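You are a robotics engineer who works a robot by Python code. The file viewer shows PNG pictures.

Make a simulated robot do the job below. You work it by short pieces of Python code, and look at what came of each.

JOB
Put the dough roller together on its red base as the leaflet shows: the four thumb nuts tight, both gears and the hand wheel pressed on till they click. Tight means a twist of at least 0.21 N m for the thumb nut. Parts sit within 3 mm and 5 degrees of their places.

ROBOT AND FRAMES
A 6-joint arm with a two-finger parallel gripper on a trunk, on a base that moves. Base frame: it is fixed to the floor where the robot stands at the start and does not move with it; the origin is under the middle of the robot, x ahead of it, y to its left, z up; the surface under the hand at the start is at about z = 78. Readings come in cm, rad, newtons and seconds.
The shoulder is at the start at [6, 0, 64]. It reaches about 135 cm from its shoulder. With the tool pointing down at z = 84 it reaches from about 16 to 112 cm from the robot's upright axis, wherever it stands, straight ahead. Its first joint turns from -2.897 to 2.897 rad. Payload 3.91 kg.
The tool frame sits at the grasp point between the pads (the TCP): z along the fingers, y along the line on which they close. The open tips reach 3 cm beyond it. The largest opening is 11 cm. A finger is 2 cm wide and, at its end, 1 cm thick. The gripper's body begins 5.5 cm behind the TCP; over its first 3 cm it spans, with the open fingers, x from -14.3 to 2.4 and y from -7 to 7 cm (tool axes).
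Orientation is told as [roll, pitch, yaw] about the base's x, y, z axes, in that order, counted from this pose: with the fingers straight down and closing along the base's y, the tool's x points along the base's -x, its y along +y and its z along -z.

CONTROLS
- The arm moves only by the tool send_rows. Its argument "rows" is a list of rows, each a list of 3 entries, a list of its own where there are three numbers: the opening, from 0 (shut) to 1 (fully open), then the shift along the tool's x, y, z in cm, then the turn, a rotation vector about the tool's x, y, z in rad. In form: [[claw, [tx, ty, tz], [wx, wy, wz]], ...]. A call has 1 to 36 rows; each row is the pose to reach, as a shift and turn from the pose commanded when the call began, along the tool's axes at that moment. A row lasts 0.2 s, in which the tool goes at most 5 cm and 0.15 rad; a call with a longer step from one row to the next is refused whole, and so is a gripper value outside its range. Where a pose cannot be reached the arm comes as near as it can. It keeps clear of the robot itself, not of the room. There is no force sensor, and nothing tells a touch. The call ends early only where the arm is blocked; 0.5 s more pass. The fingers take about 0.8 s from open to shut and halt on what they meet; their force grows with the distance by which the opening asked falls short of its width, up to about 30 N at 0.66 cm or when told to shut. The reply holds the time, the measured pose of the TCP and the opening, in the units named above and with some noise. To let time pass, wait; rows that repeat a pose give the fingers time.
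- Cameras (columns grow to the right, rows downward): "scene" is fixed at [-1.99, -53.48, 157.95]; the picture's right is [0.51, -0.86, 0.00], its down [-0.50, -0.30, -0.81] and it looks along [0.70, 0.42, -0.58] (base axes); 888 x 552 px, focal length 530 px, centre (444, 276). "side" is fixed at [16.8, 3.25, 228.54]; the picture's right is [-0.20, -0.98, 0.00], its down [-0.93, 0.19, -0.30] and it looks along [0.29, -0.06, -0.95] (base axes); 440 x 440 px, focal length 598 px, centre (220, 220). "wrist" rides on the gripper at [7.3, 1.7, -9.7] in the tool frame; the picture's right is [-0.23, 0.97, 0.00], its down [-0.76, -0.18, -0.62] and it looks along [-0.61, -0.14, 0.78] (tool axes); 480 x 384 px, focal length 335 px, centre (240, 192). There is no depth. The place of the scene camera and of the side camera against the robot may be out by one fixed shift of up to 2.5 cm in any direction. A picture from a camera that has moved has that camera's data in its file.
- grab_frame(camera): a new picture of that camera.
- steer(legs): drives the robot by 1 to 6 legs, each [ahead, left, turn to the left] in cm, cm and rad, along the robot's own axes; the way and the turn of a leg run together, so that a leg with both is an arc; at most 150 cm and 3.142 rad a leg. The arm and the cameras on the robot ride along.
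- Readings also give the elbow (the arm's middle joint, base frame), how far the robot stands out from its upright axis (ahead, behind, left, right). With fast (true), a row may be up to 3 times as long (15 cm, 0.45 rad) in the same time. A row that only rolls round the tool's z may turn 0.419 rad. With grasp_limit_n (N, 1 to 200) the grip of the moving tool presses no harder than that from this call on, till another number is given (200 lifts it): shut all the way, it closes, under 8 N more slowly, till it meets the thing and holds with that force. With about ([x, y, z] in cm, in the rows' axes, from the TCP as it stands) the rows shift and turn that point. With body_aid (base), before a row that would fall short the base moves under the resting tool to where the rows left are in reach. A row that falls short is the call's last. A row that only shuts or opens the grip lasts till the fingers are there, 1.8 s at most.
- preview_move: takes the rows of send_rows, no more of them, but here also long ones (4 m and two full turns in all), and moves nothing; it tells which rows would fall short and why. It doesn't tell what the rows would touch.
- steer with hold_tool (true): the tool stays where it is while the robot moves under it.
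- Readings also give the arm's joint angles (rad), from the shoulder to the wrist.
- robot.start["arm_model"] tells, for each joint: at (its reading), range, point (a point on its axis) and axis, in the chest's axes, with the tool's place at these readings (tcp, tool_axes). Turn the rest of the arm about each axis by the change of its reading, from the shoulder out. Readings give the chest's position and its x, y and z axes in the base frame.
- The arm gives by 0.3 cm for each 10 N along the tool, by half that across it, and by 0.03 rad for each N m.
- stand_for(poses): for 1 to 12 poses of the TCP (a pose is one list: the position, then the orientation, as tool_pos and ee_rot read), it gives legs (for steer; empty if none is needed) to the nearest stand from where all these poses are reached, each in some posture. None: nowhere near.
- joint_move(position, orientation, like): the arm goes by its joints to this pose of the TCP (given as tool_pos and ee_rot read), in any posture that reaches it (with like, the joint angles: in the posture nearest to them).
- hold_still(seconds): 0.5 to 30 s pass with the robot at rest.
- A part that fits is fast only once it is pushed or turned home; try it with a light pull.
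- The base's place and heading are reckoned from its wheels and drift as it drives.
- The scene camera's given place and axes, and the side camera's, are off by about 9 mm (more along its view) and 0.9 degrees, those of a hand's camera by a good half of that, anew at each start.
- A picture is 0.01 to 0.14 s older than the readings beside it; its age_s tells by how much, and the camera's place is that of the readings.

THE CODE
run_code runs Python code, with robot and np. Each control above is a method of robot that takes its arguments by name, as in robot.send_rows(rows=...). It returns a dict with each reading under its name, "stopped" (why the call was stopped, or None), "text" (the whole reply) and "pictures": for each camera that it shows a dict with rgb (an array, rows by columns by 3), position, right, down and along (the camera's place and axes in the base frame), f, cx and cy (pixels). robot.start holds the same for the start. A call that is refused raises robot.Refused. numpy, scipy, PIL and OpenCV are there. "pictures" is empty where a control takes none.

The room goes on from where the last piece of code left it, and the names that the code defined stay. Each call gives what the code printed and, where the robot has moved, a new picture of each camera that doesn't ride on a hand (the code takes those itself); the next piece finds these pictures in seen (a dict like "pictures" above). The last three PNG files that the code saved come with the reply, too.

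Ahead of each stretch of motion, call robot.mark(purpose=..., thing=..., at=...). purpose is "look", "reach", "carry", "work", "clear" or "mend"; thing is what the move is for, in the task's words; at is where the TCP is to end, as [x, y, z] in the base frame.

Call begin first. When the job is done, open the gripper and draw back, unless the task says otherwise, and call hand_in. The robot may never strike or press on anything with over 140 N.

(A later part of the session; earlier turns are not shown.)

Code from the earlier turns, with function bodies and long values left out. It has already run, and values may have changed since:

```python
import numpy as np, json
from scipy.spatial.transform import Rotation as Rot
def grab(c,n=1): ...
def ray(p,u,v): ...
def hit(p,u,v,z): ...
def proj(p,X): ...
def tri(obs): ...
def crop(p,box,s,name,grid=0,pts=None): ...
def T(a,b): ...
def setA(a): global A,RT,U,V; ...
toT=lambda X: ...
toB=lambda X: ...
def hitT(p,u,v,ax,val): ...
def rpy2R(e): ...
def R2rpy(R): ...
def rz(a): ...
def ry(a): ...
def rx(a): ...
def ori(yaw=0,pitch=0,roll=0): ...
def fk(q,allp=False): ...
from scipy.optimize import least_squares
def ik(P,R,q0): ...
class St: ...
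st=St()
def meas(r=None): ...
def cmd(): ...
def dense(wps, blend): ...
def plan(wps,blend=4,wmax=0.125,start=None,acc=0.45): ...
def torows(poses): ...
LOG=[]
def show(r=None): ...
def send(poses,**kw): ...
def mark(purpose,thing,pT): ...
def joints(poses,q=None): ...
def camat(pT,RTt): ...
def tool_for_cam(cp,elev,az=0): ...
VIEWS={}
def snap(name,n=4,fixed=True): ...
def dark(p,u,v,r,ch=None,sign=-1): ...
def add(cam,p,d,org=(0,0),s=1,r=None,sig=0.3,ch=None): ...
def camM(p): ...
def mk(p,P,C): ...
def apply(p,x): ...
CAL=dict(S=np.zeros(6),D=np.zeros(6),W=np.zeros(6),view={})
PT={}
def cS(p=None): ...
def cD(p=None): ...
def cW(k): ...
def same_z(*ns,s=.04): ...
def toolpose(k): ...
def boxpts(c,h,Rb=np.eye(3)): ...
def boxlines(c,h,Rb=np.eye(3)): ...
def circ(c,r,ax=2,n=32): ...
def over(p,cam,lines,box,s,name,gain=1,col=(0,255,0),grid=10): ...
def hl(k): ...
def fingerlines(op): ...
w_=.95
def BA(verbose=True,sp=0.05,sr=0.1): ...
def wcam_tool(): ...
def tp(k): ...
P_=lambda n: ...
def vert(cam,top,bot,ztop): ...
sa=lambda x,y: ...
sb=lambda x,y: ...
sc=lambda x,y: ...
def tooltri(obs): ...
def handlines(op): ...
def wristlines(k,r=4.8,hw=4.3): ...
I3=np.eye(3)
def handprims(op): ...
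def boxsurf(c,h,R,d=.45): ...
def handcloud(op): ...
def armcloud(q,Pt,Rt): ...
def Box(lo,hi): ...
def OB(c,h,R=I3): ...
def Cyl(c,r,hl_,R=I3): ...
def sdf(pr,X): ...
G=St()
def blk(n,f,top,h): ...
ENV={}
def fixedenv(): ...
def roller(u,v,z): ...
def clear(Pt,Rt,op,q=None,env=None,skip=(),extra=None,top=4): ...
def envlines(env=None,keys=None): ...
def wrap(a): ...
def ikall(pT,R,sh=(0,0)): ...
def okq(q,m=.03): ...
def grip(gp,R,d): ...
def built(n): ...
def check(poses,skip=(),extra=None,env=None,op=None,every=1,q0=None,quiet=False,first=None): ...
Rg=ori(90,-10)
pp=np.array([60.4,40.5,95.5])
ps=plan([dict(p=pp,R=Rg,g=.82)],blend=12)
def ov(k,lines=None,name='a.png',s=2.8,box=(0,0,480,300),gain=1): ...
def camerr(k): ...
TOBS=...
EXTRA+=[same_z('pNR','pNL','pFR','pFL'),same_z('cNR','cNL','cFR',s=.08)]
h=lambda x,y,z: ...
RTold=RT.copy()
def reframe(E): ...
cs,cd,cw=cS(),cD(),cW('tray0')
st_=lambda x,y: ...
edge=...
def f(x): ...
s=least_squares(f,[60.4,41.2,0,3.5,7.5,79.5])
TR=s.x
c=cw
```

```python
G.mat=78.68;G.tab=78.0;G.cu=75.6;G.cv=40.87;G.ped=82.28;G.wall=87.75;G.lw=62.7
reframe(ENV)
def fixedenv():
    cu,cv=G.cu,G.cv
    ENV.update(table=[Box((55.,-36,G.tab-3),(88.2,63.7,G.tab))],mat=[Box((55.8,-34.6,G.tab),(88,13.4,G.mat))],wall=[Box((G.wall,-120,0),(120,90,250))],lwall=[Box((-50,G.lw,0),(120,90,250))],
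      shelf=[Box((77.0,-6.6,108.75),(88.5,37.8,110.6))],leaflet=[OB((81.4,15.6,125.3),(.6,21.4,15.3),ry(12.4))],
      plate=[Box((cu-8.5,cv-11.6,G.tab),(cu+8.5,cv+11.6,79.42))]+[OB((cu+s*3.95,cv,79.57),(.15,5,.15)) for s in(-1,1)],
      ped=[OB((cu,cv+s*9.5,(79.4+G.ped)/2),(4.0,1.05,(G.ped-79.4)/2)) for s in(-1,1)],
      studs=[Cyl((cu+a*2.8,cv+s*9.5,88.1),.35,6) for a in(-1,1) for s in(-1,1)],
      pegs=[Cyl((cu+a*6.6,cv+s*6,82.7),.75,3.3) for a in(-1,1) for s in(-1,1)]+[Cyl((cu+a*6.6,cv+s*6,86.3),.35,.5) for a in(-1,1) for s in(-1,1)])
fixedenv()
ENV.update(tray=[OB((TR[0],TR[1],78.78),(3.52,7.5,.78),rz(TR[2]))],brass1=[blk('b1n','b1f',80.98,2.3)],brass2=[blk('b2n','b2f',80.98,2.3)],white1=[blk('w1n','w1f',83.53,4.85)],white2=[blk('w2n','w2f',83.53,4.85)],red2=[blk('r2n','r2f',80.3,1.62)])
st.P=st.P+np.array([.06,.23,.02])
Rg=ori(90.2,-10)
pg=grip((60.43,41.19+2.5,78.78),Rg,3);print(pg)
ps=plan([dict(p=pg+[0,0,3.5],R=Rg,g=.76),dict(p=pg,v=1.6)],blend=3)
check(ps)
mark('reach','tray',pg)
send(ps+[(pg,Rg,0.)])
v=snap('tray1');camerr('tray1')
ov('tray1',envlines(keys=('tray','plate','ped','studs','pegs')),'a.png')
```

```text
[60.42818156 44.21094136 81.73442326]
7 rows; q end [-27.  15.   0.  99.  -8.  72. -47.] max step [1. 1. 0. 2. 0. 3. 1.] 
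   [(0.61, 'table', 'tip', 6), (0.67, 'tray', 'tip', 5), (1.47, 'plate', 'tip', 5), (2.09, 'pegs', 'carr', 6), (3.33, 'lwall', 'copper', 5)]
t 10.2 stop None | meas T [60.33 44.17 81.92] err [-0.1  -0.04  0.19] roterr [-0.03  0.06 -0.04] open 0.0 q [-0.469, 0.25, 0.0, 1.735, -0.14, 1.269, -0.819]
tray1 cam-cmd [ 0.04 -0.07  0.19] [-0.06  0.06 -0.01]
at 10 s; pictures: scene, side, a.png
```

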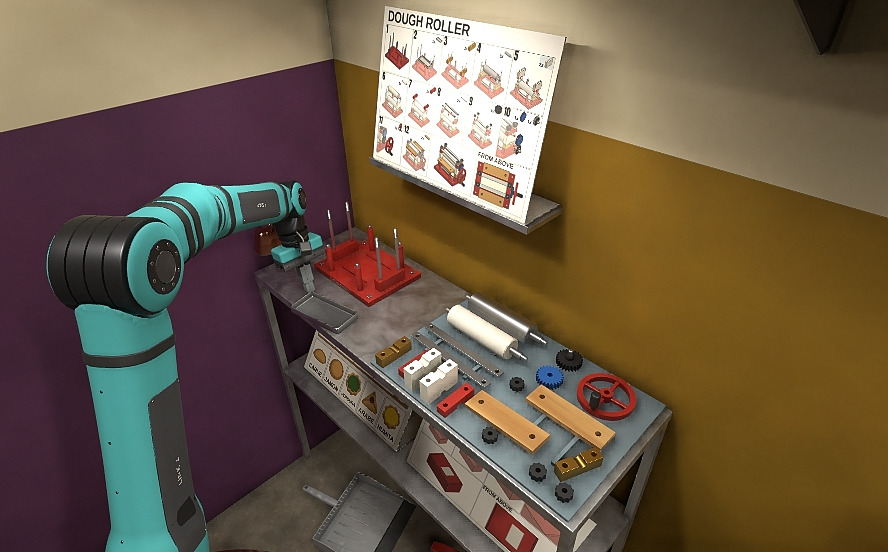

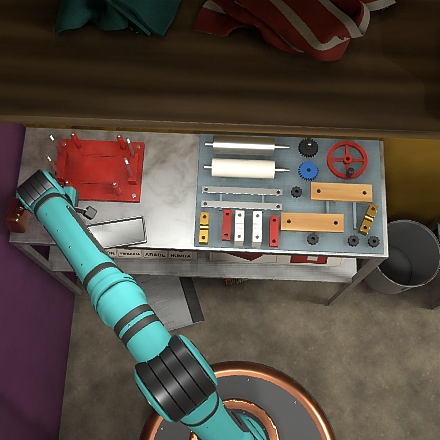

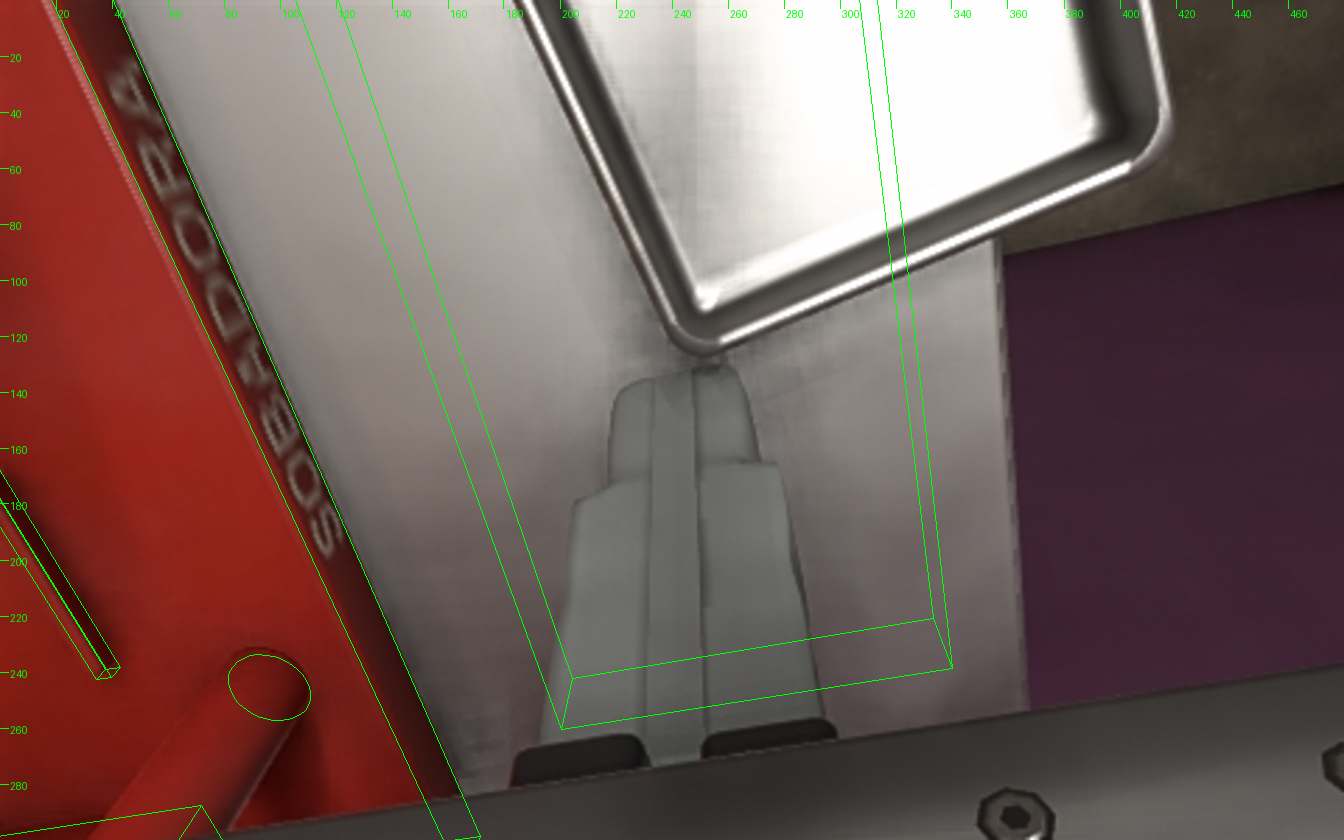

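```python
crop(v['s'],(275,265,375,345),13,'a.png',5)
crop(v['d'],(70,200,165,265),14,'b.png',5)
print(st.r['text'])
```

```text
clock: 10.2
tool_pos: [68.95, 28.93, 81.92]
ee_rot: [0.001, 0.175, 1.339]
opening: 0.0
joint angles: [-0.469, 0.25, 0.0, 1.735, -0.14, 1.269, -0.819]
elbow: [23.16, 8.96, 120.06]
joints allow a turn about the tool's z of: [3.84, -2.094]
robot x, y, heading: [-0.12, 0.06, 0.007]
stands out: [76.4, 30.5, 45.0, 30.5]
chest position: [6.25, -0.03, 63.8]
chest axes: [[1.0, 0.0, -0.0038], [0.0, 1.0, -0.0015], [0.0038, 0.0015, 1.0]]
at 10 s; pictures: a.png, b.png
```

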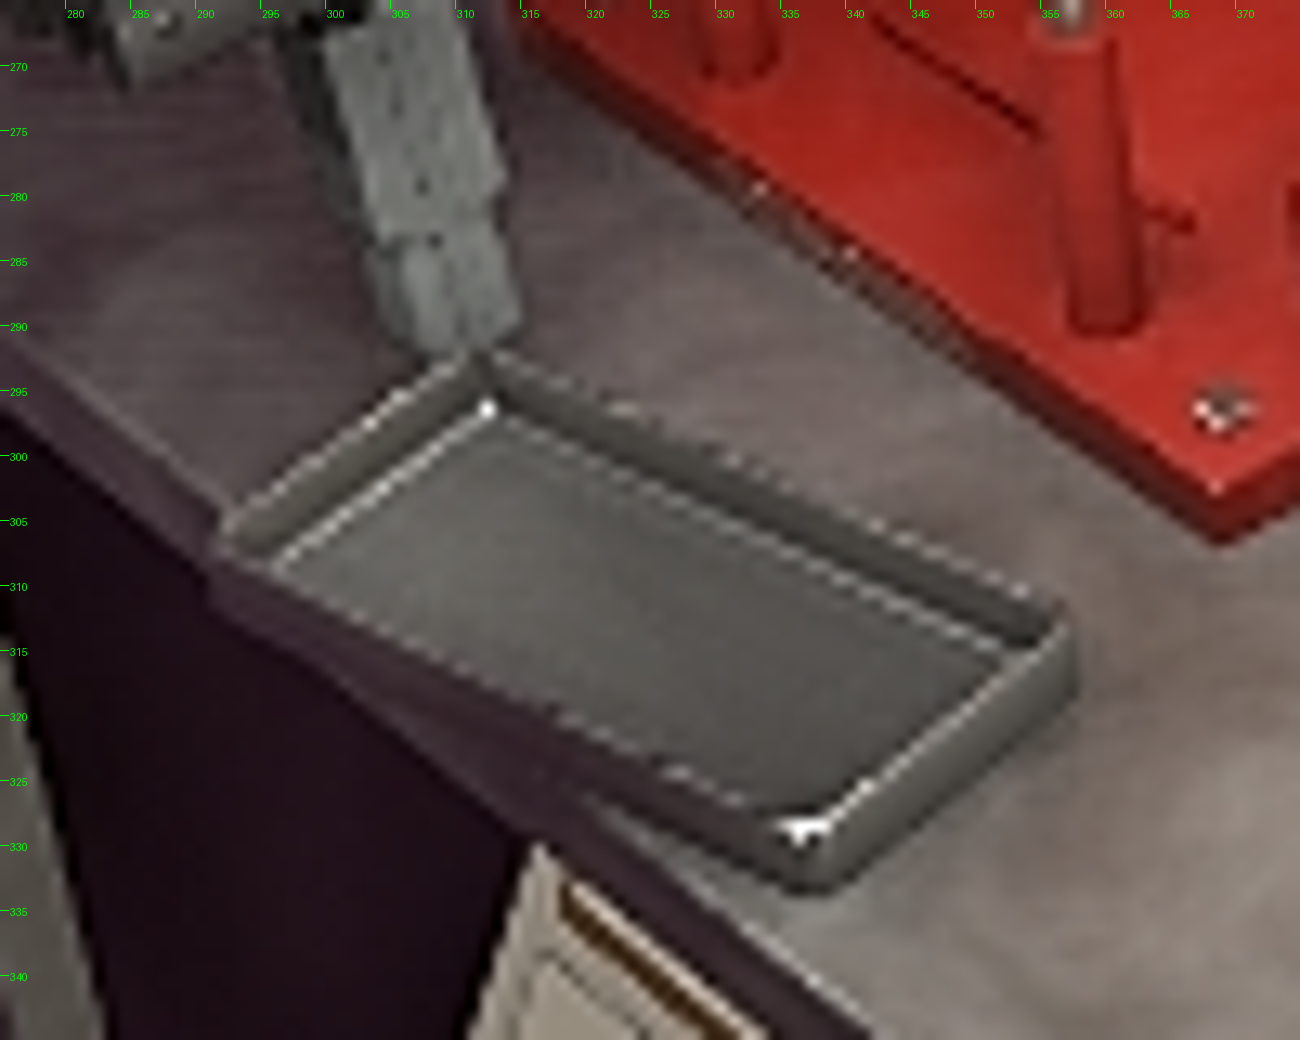

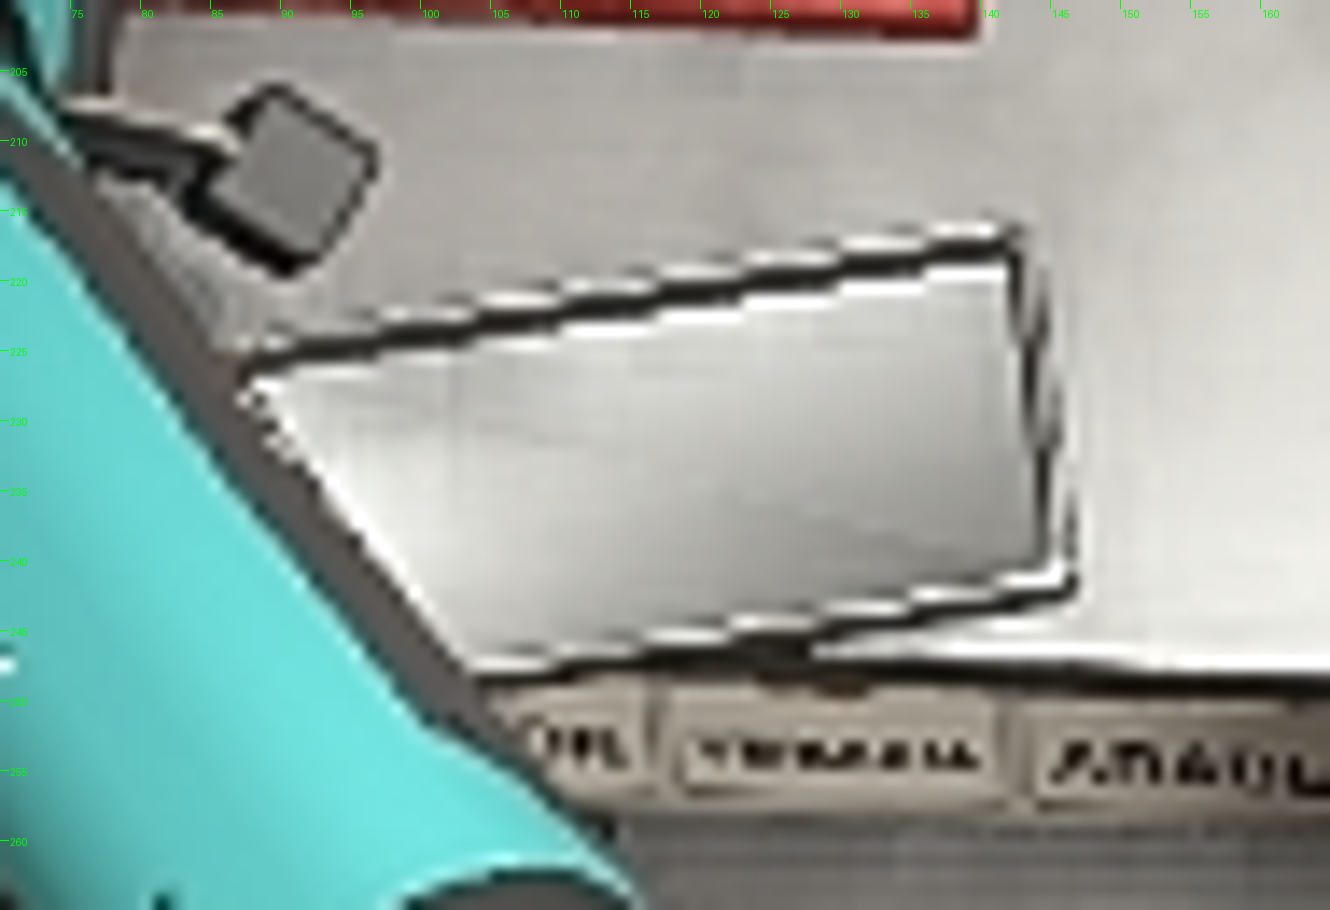

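```python
cw=cW('tray1');s2=lambda x,y:(275+x/13,265+y/13);d2=lambda x,y:(70+x/14,200+y/14)
edge=[(cw,511/2.8,0,'f'),(cw,664/2.8,322/2.8,'f'),(cw,730/2.8,349/2.8,'l'),(cw,1135/2.8,172/2.8,'l'),(cw,1174/2.8,105/2.8,'n'),(cw,1153/2.8,0,'n'),
 (cs,*s2(620,402),'f'),(cs,*s2(1020,584),'f'),(cs,*s2(1040,655),'r'),(cs,*s2(870,790),'r'),(cd,*d2(480,300),'f'),(cd,*d2(970,230),'f'),(cd,*d2(1045,300),'r'),(cd,*d2(1078,540),'r')]
f0=f
s=least_squares(lambda x:f0(np.r_[x,TR[3:]]),[58.5,34,10]);print(s.x.round(2),s.fun.round(2));TR[:3]=s.x
ENV['tray']=[OB((TR[0],TR[1],78.78),(3.52,7.5,.78),rz(TR[2]))]
Rg=ori(90+TR[2],-10)
pg=grip(np.array([TR[0],TR[1],78.52])+rz(TR[2])@[0,2.3,0],Rg,3);print(pg)
p0=cmd()[0]
ps=plan([dict(p=p0+[0,0,3.],g=.35),dict(p=pg+[0,0,3.5],R=Rg,g=.8),dict(p=pg,v=1.5)],blend=2)
check(ps)
mark('mend','tray',pg)
send(ps)
v=snap('tray2');camerr('tray2')
ov('tray2',envlines(keys=('tray','plate','ped','studs','pegs')),'a.png')
crop(v['s'],(275,245,375,345),11,'b.png',5)
```

```text
[58.31 34.44 11.97] [ 0.14  0.07  0.   -0.07  0.1   0.08  0.03 -0.04 -0.06 -0.14  0.03 -0.14  0.   -0.01]
[57.72067777 37.19644306 81.47442326]
7 rows; q end [-24.   9.   0. 108. -10.  68. -60.] max step [1. 3. 0. 4. 1. 2. 6.] 
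   [(0.2, 'tray', 'tip', 0), (0.35, 'table', 'tip', 6), (2.56, 'pegs', 'body', 0), (3.33, 'lwall', 'copper', 0), (3.78, 'plate', 'tip', 6)]
t 12.1 stop None | meas T [57.67 37.04 81.42] err [-0.05 -0.16 -0.05] roterr [-0.03 -0.01 -0.17] open 8.7 q [-0.421, 0.141, 0.0, 1.887, -0.171, 1.192, -1.052]
tray2 cam-cmd [-0.08 -0.1   0.14] [-0.06 -0.02 -0.05]
at 12 s; pictures: scene, side, a.png, b.png
```

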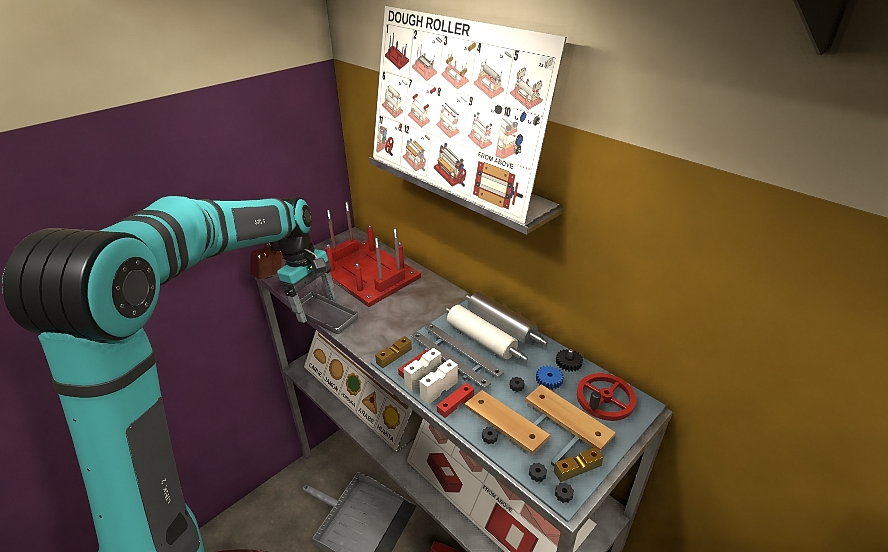

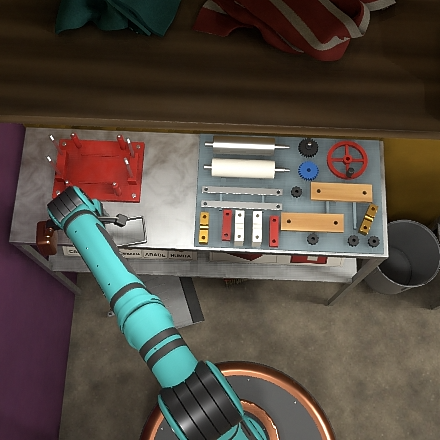

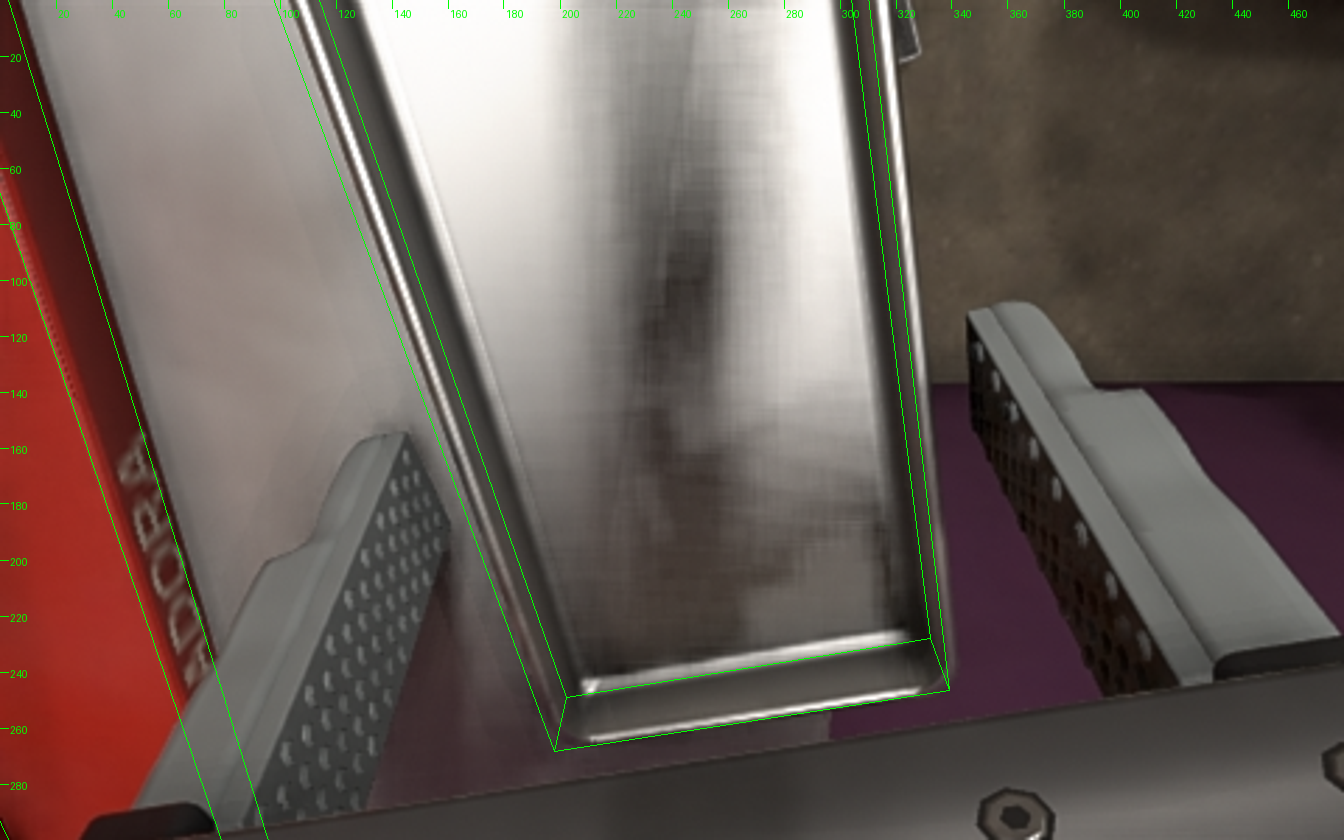

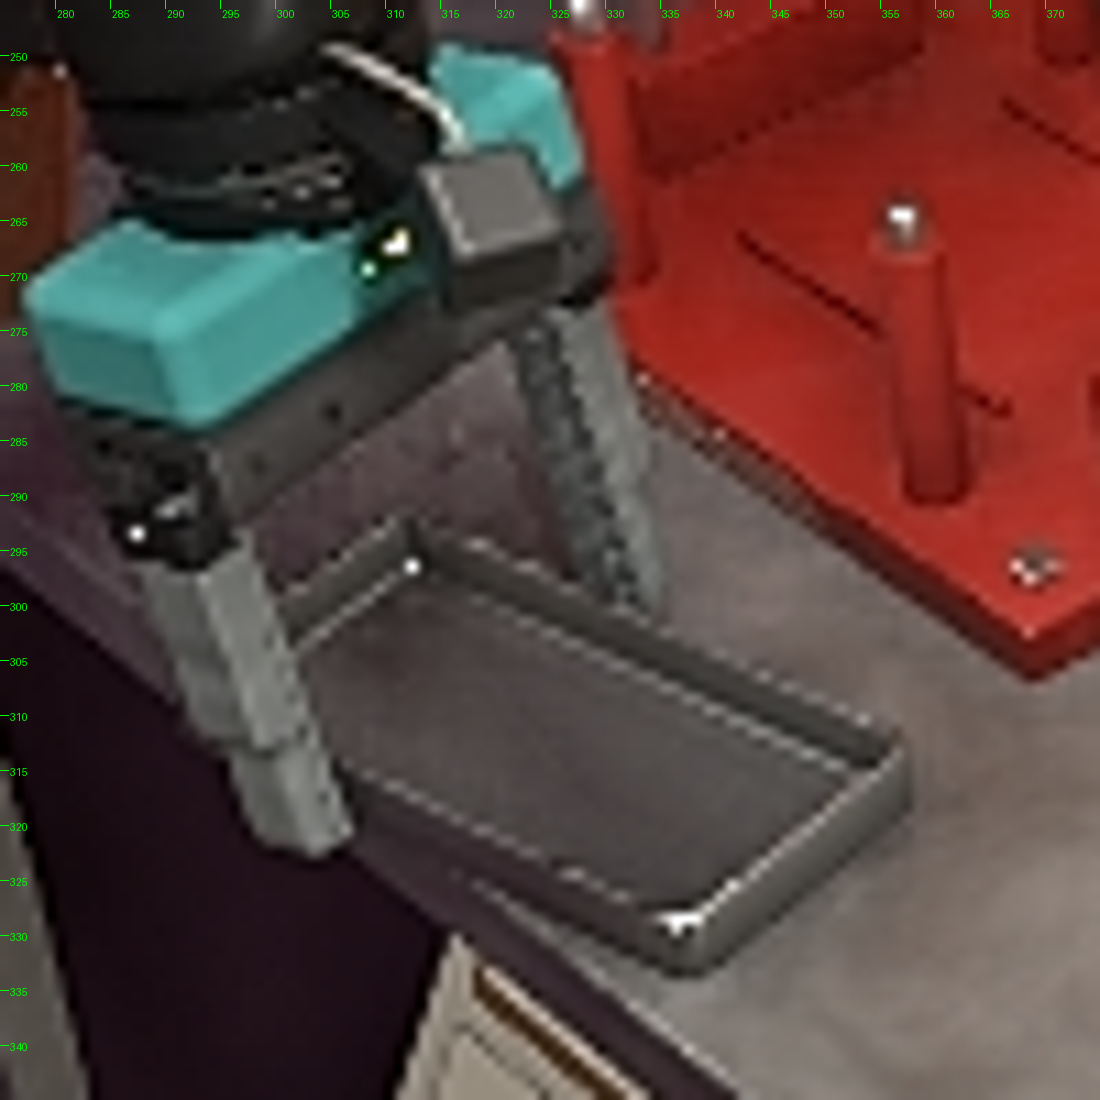

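```python
def shut(n=7,g=0.):
    p,R=cmd();return send([(p,R,g)],grasp_limit_n=n)
mark('reach','tray',cmd()[0])
shut(7)
v=snap('tray3');camerr('tray3')
ov('tray3',envlines(keys=('tray',)),'a.png')
```

```text
t 13.7 stop None | meas T [57.67 37.06 81.42] err [-0.05 -0.14 -0.05] roterr [-0.12 -0.14 -0.15] open 7.19 q [-0.421, 0.141, 0.0, 1.887, -0.173, 1.192, -1.052]
tray3 cam-cmd [-0.08 -0.07  0.15] [-0.08 -0.12 -0.04]
at 14 s; pictures: scene, side, a.png
```

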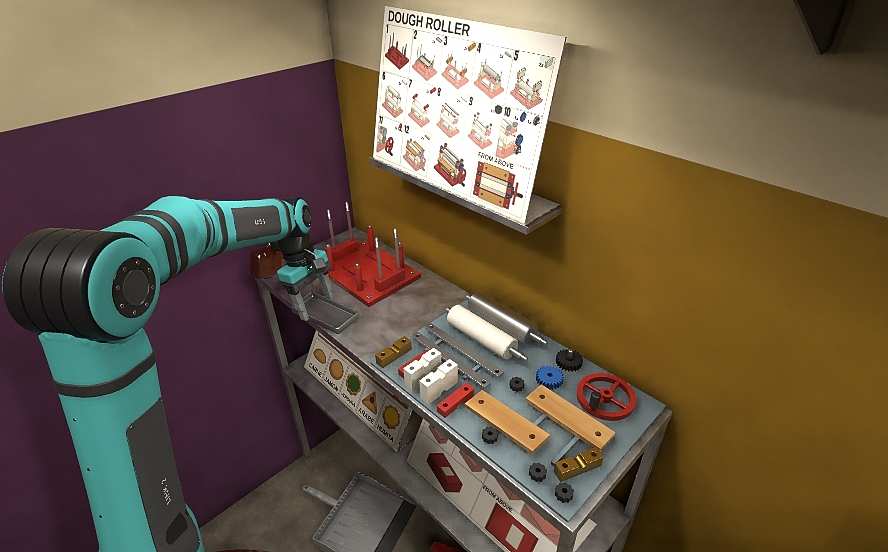

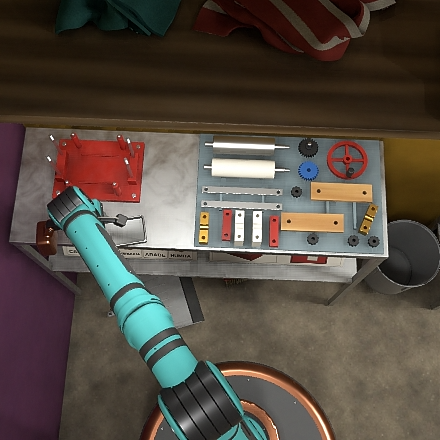

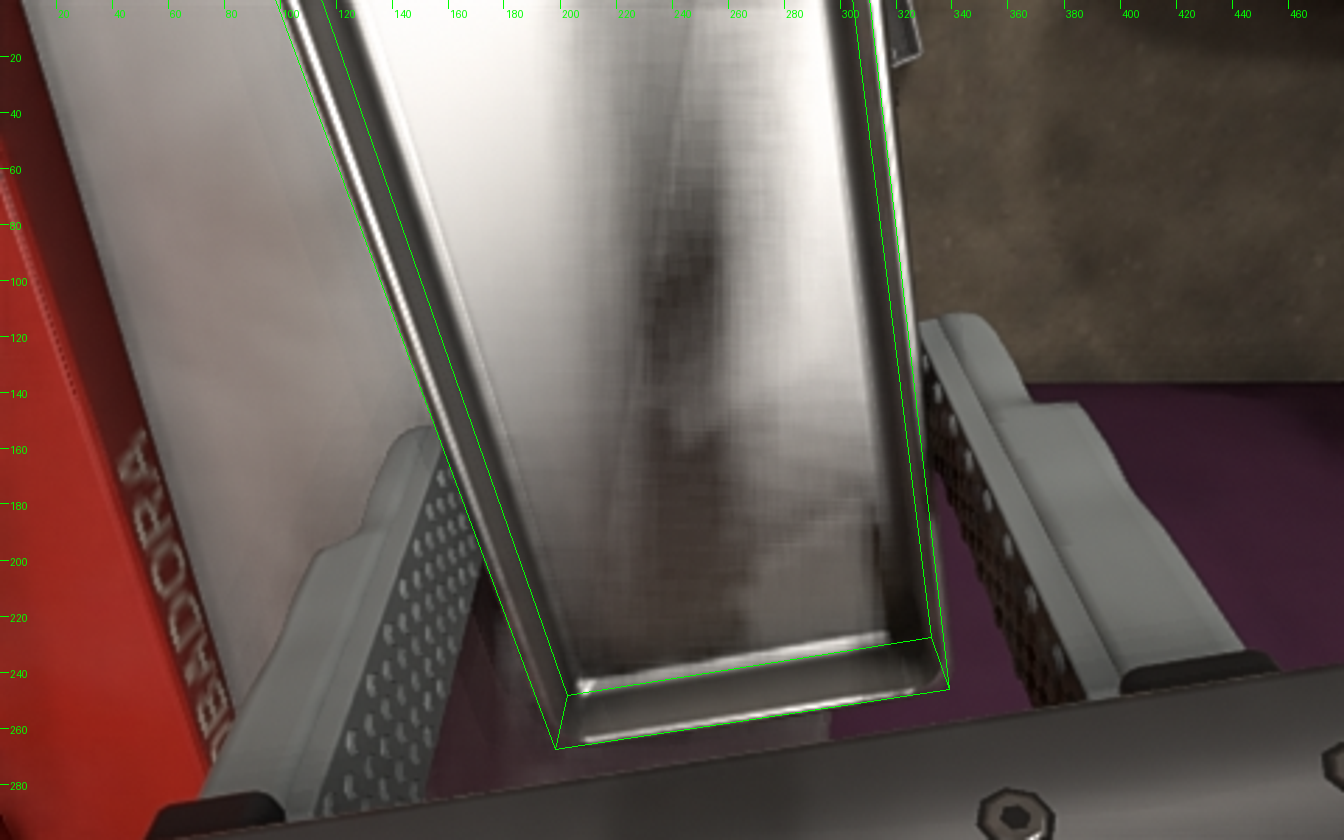

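```python
def toolT(k):
    P,R=toolpose(k);return toT(P),RT.T@R
class Held:
    def __init__(s,k,c,R,cloud):
        P,Rt=toolT(k) if isinstance(k,str) else k;s.c=Rt.T@(np.array(c)-P);s.R=Rt.T@R;s.local=cloud
    @property
    def cloud(s): return s.c+s.local@s.R.T
    def tool(s,c,R=I3):
        Rt=R@s.R.T;return np.array(c)-Rt@s.c,Rt
    def world(s,k):
        P,Rt=toolT(k) if isinstance(k,str) else k;return P+Rt@s.c,Rt@s.R
H=Held('tray3',(TR[0],TR[1],78.78),rz(TR[2]),boxsurf((0,0,0),np.array([3.55,7.5,.78]),I3));H.c[1]=0
del ENV['tray']
pf,Rf=H.tool((G.cu-.03,G.cv,79.42+.78));print(pf,H.c)
p0=cmd()[0]
ps=plan([dict(p=p0+[0,1,10.8],v=3),dict(p=(66,pf[1],92.8),R=Rf),dict(p=(pf[0],pf[1],92.6)),dict(p=pf+[0,0,3.5],v=2.5)],blend=[5,4,2.5])
check(ps,extra=H.cloud,op=7.2)
mark('carry','tray',pf)
send(ps,grasp_limit_n=16)
v=snap('tray4');camerr('tray4')
c_,R_=H.world('tray4')
ov('tray4',envlines(keys=('plate','ped','studs','pegs'))+[toB(l) for l in boxlines(c_,(3.55,7.5,.78),R_)],'a.png')
over(v['s'],cS(),[toB(l) for l in boxlines(c_,(3.55,7.5,.78),R_)],(305,190,435,315),9,'b.png')
```

```text
[75.56681144 43.63497025 83.04304259] [2.22331846 0.         3.28402449]
12 rows; q end [-20.  25.   0.  79.  -9.  81. -55.] max step [2. 4. 0. 5. 0. 3. 4.] 
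   [(0.65, 'table', 'held', 0), (0.98, 'studs', 'aux', 11), (1.15, 'ped', 'held', 11), (1.92, 'pegs', 'fing', 11), (3.21, 'plate', 'held', 11), (3.87, 'shelf', 'cam', 8), (3.88, 'lwall', 'copper', 7)]
t 16.6 stop None | meas T [75.64 43.39 86.81] err [ 0.07 -0.24  0.27] roterr [-0.09  0.05  0.05] open 7.16 q [-0.346, 0.422, 0.0, 1.391, -0.148, 1.422, -0.962]
tray4 cam-cmd [ 0.12 -0.12  0.28] [-0.06  0.11  0.07]
at 17 s; pictures: scene, side, a.png, b.png
```

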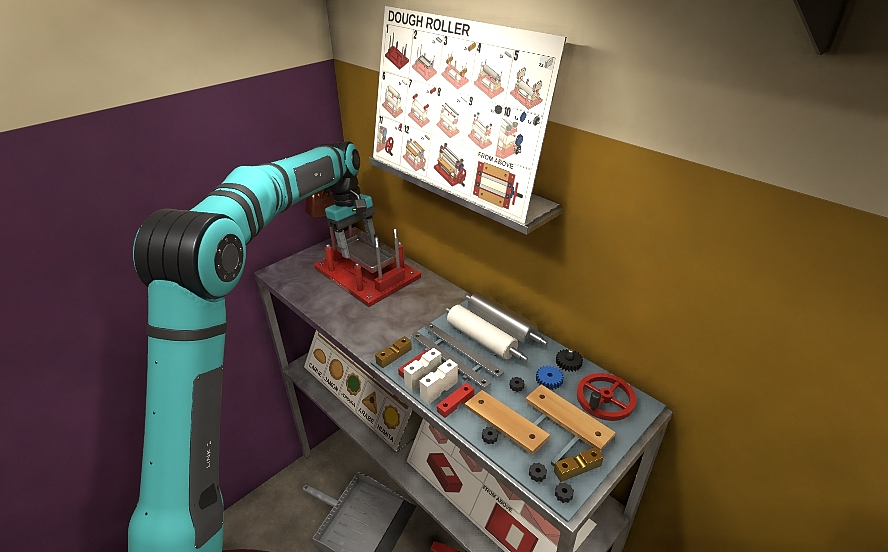

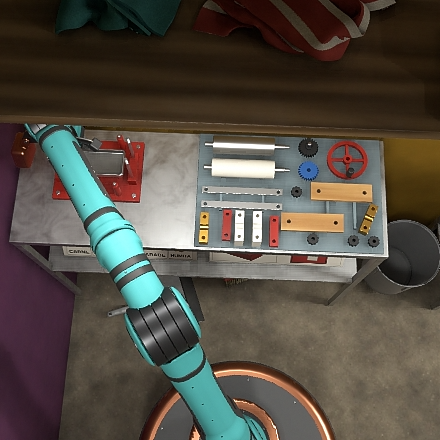

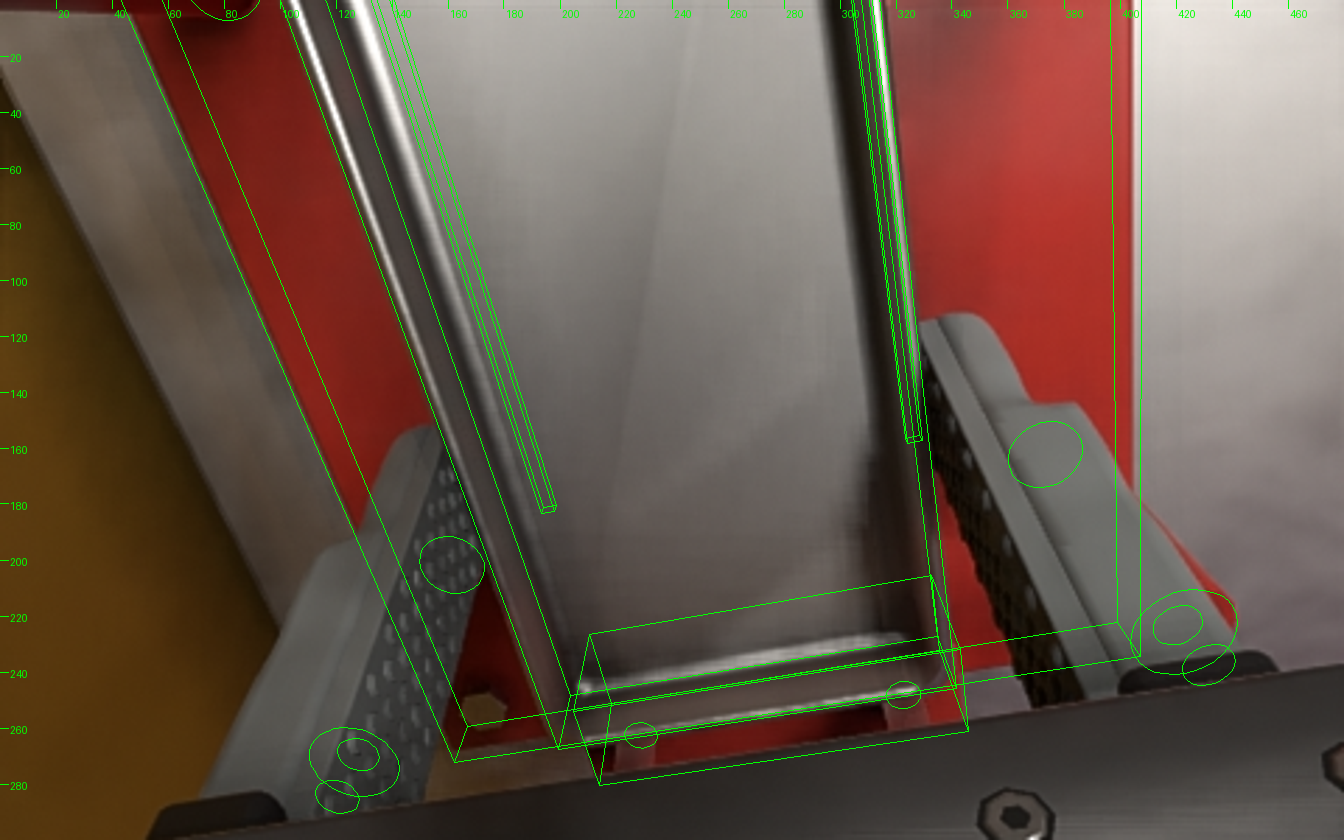

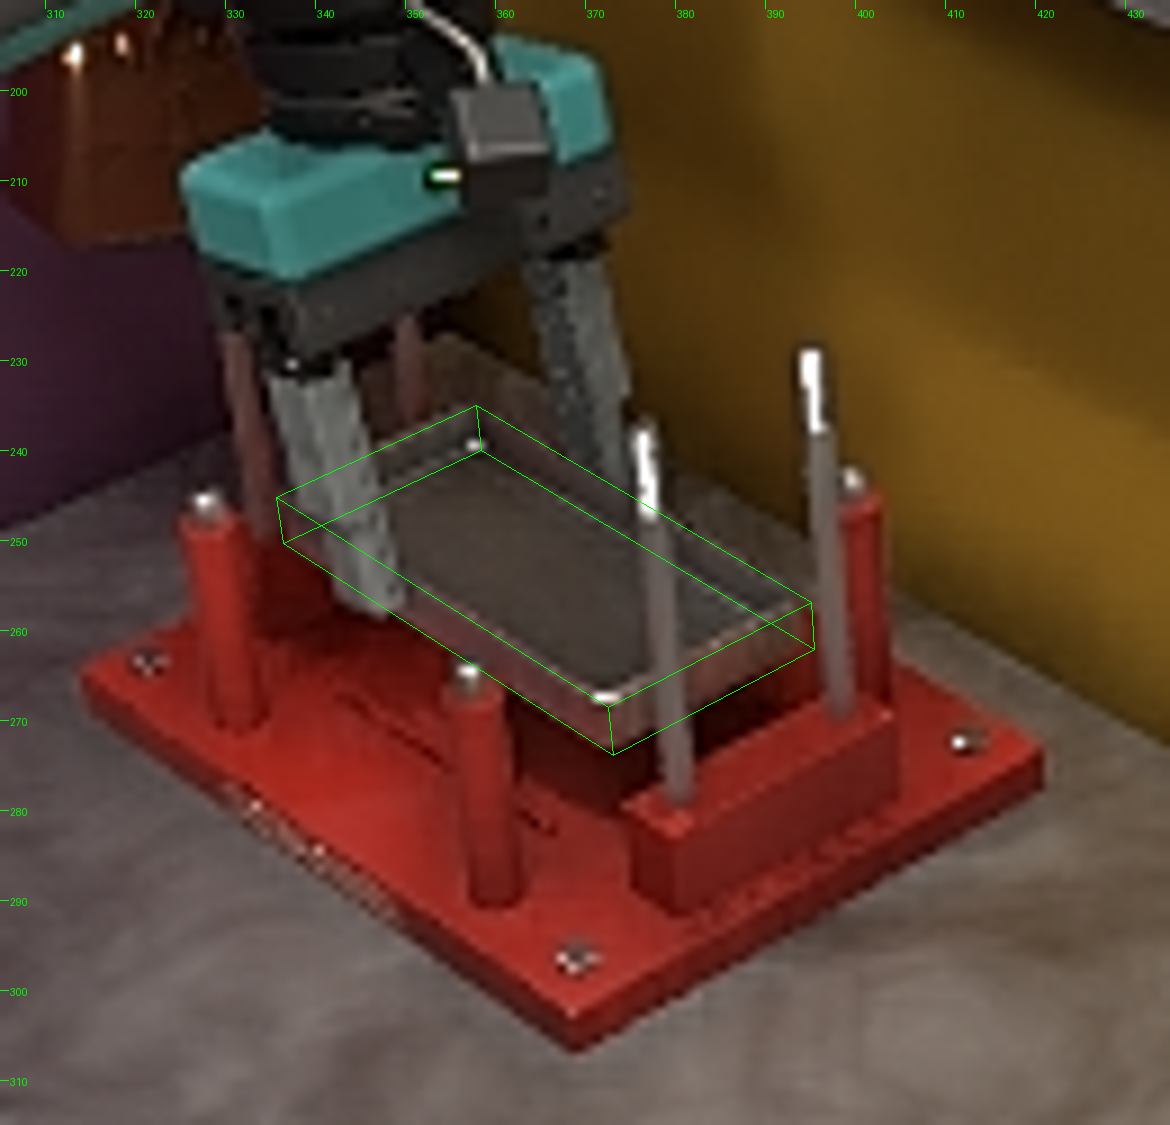

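```python
def err(k):
    P,R=toolT(k);Pc,Rc=VIEWS[k]['cmd'];return P-toT(Pc),R@(RT.T@Rc).T
pf,Rf=H.tool((G.cu,G.cv,79.42+.78))
pt=pf-np.array([.1,-.11,.2])
ps=plan([dict(p=pt,R=Rf,v=1.2)])
check(ps,extra=H.cloud,op=7.2)
mark('carry','tray',pf)
send(ps)
v=snap('tray5');camerr('tray5');print(H.world('tray5')[0])
c_,R_=H.world('tray5')
ov('tray5',envlines(keys=('plate','ped'))+[toB(l) for l in boxlines(c_,(3.55,7.5,.78),R_)],'a.png')
over(v['s'],cS(),[toB(l) for l in boxlines((G.cu,G.cv,80.2),(3.55,7.5,.78))],(305,190,435,315),9,'b.png')
```

```text
4 rows; q end [-20.  26.   0.  82.  -9.  78. -54.] max step [0. 1. 0. 1. 0. 1. 0.] 
   [(-0.2, 'plate', 'held', 3), (0.73, 'studs', 'aux', 3), (0.84, 'ped', 'held', 3), (1.17, 'pegs', 'body', 3), (1.22, 'table', 'held', 3), (3.77, 'lwall', 'copper', 3)]
t 17.8 stop None | meas T [75.49 43.59 83.15] err [-0.01 -0.15  0.31] roterr [-0.09  0.05  0.05] open 7.16 q [-0.347, 0.436, 0.0, 1.438, -0.15, 1.363, -0.949]
tray5 cam-cmd [ 0.02 -0.02  0.37] [0.01 0.08 0.12]
[75.52209907 40.96114793 80.36774402]
at 18 s; pictures: scene, side, a.png, b.png
```

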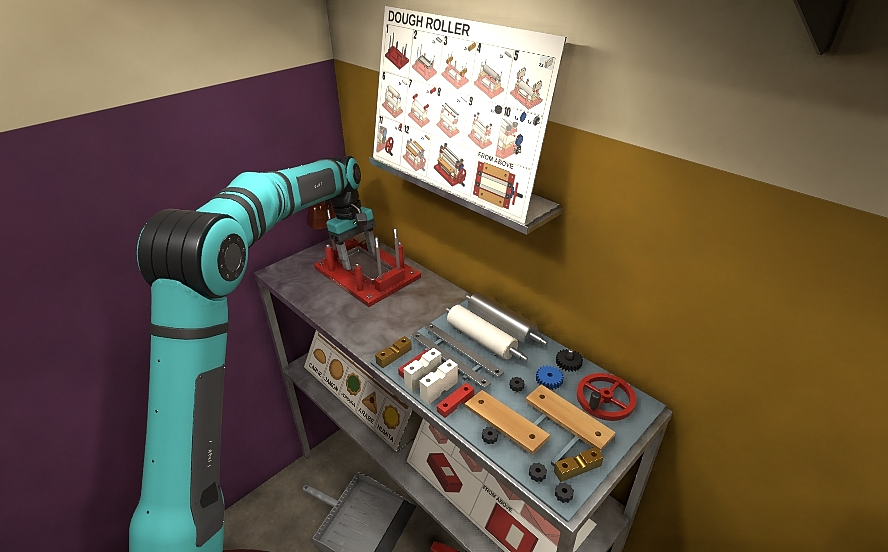

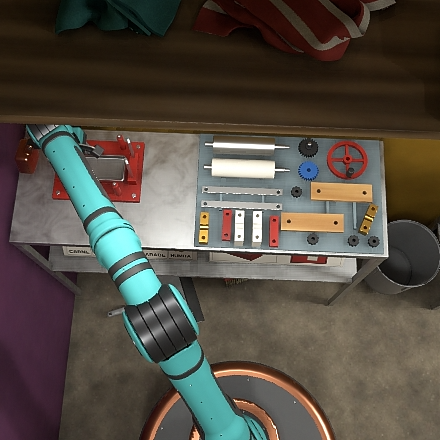

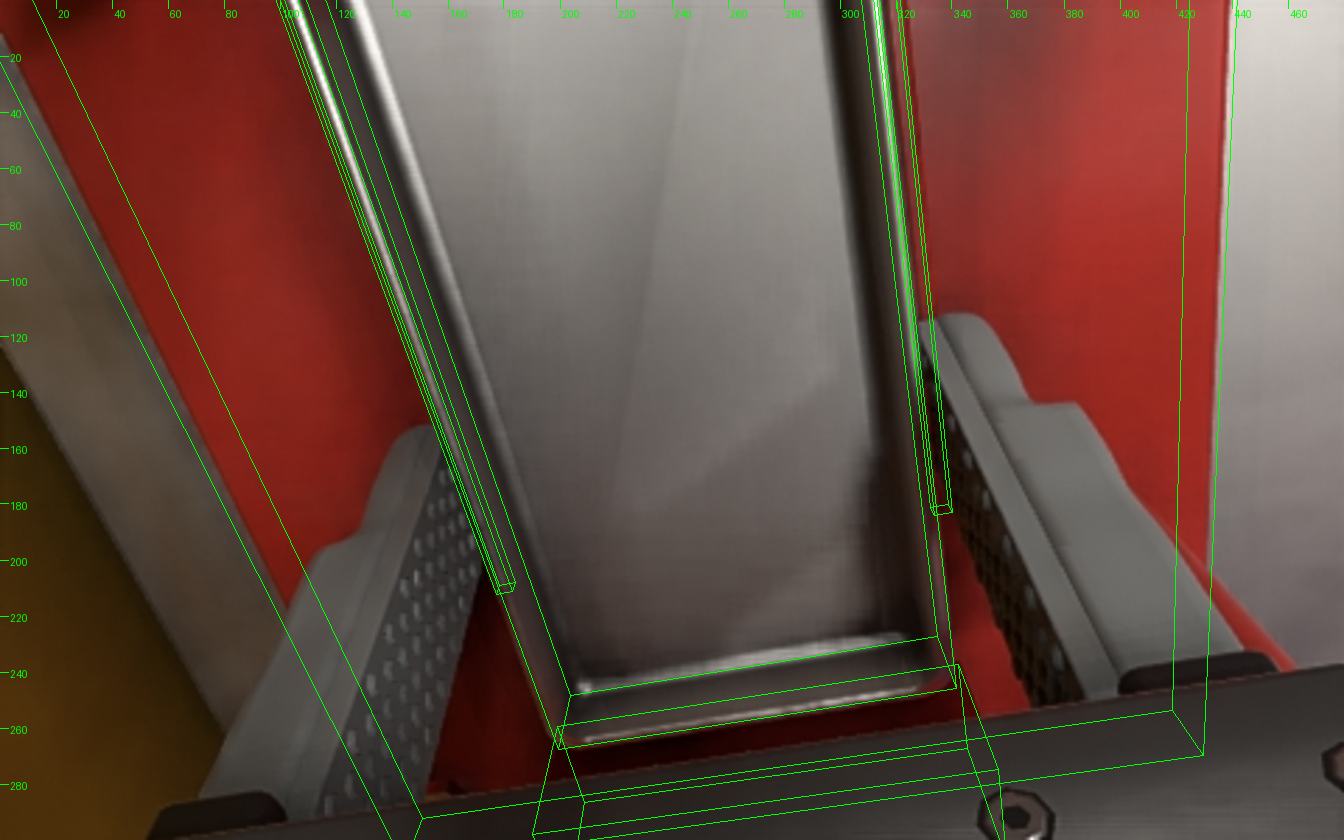

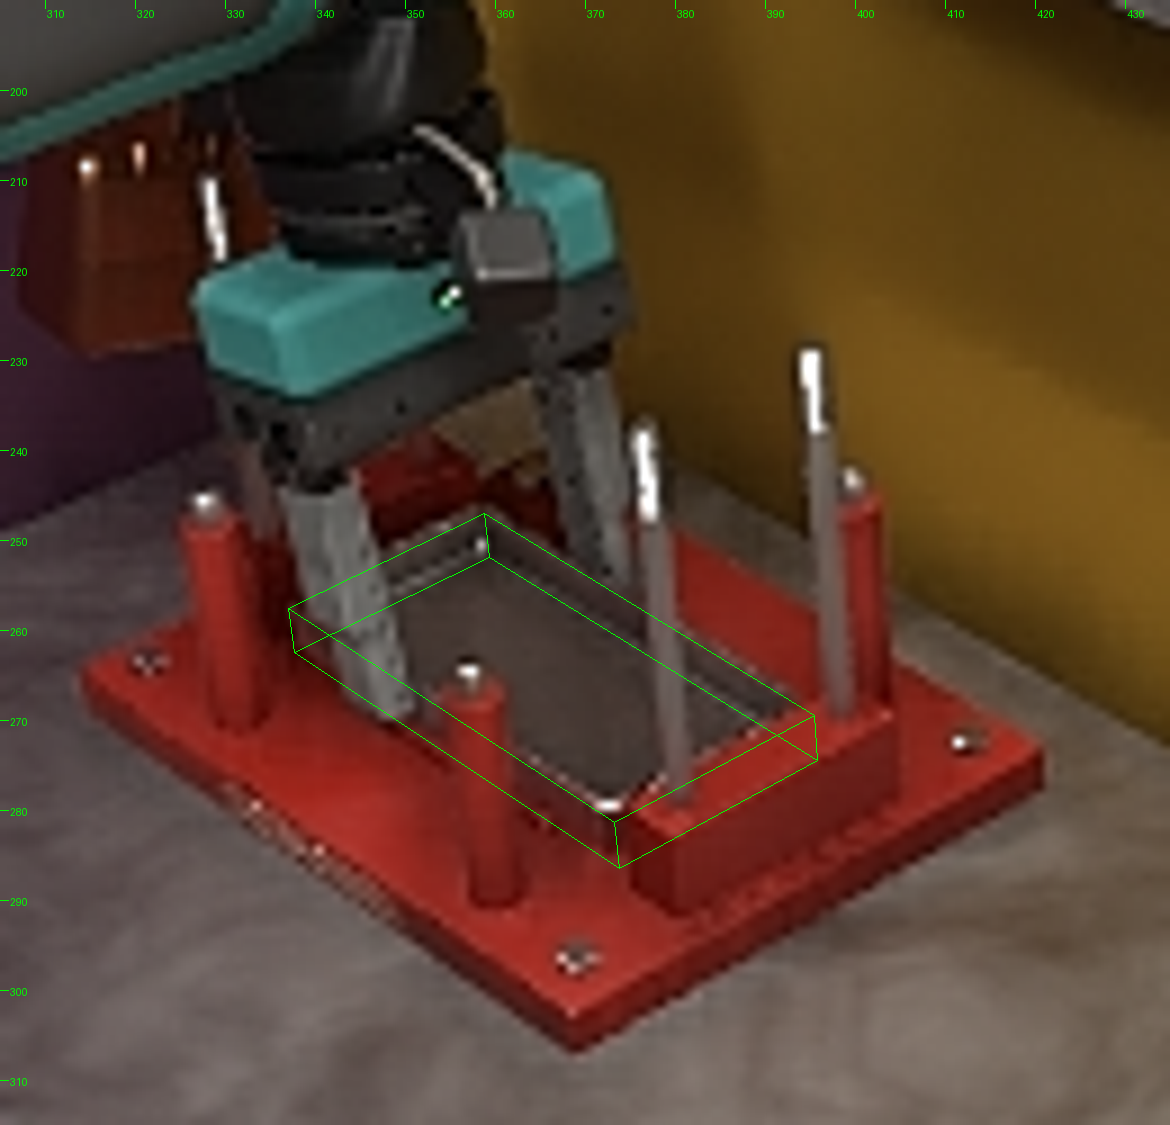

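```python
p0,Rc=cmd();p1=p0+[.05,-.15,-.08]
ENV['trayB']=[OB((G.cu,G.cv,80.2),(3.55,7.5,.78))]
mark('clear','tray',p1+[0,0,10])
send([(p1,Rc,0.),(p1,Rc,0.),(p1,Rc,0.),(p1,Rc,.76)])
Rb=ori(180,-38)
X=np.array([52.3,31,89.5])
ps=plan([dict(p=p1+[0,0,10.5],v=3),dict(p=(62,40,94),R=ori(125,-18),g=.6),dict(p=X,R=Rb,g=.36)],blend=[4,8])
check(ps)
```

```text
t 19.3 stop None | meas T [75.73 43.59 83.15] err [ 0.18 -0.01  0.39] roterr [ 0.31  0.33 -0.17] open 8.31 q [-0.342, 0.438, 0.0, 1.435, -0.145, 1.365, -0.953]
18 rows; q end [ -28.  -11.    0.  125.  -37.   42. -116.] max step [1. 3. 0. 4. 3. 5. 5.] 
   [(0.6, 'trayB', 'tip', 0), (0.85, 'plate', 'tip', 0), (0.85, 'studs', 'aux', 0), (1.2, 'pegs', 'fing', 0), (2.56, 'table', 'tip', 0), (3.67, 'shelf', 'cam', 3), (3.92, 'lwall', 'copper', 0)]
at 19 s; pictures: scene, side
```

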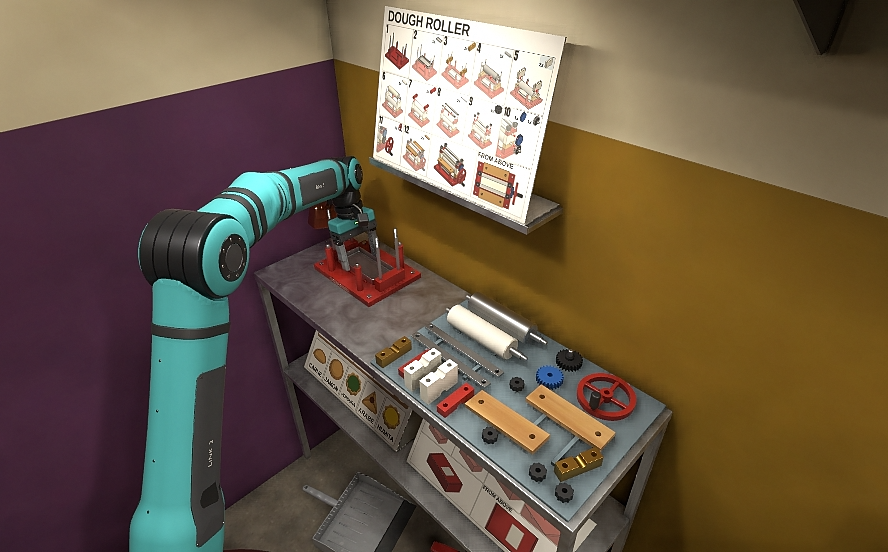

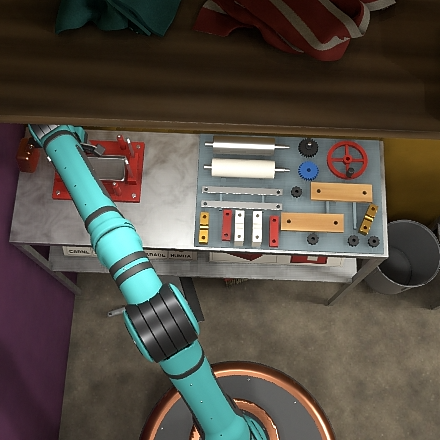

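```python
v=snap('tray6');camerr('tray6')
ov('tray6',[toB(l) for l in boxlines((G.cu,G.cv,80.2),(3.55,7.5,.78))]+envlines(keys=('plate',)),'a.png')
crop(np.clip((v['s']['rgb']/255.)**.7*255,0,255).astype(np.uint8),(300,180,430,310),10,'b.png',10)
for r in LOG[-4:]: print(r['clock'],r['tool_pos'],r['ee_rot'],r['joint angles'],r['chest position'])
```

```text
tray6 cam-cmd [ 0.17 -0.05  0.45] [ 0.34  0.34 -0.15]
13.7 [64.71, 22.63, 81.42] [-0.002, 0.177, 1.542] [-0.421, 0.141, 0.0, 1.887, -0.173, 1.192, -1.052] [6.22, -0.06, 63.81]
16.6 [83.66, 24.61, 86.81] [-0.001, 0.178, 1.336] [-0.346, 0.422, 0.0, 1.391, -0.148, 1.422, -0.962] [6.28, 0.07, 63.92]
17.8 [83.56, 24.84, 83.15] [-0.001, 0.178, 1.336] [-0.347, 0.436, 0.0, 1.438, -0.15, 1.363, -0.949] [6.27, 0.07, 63.92]
19.3 [83.79, 24.78, 83.15] [0.004, 0.171, 1.333] [-0.342, 0.438, 0.0, 1.435, -0.145, 1.365, -0.953] [6.27, 0.06, 63.92]
at 19 s; pictures: a.png, b.png
```

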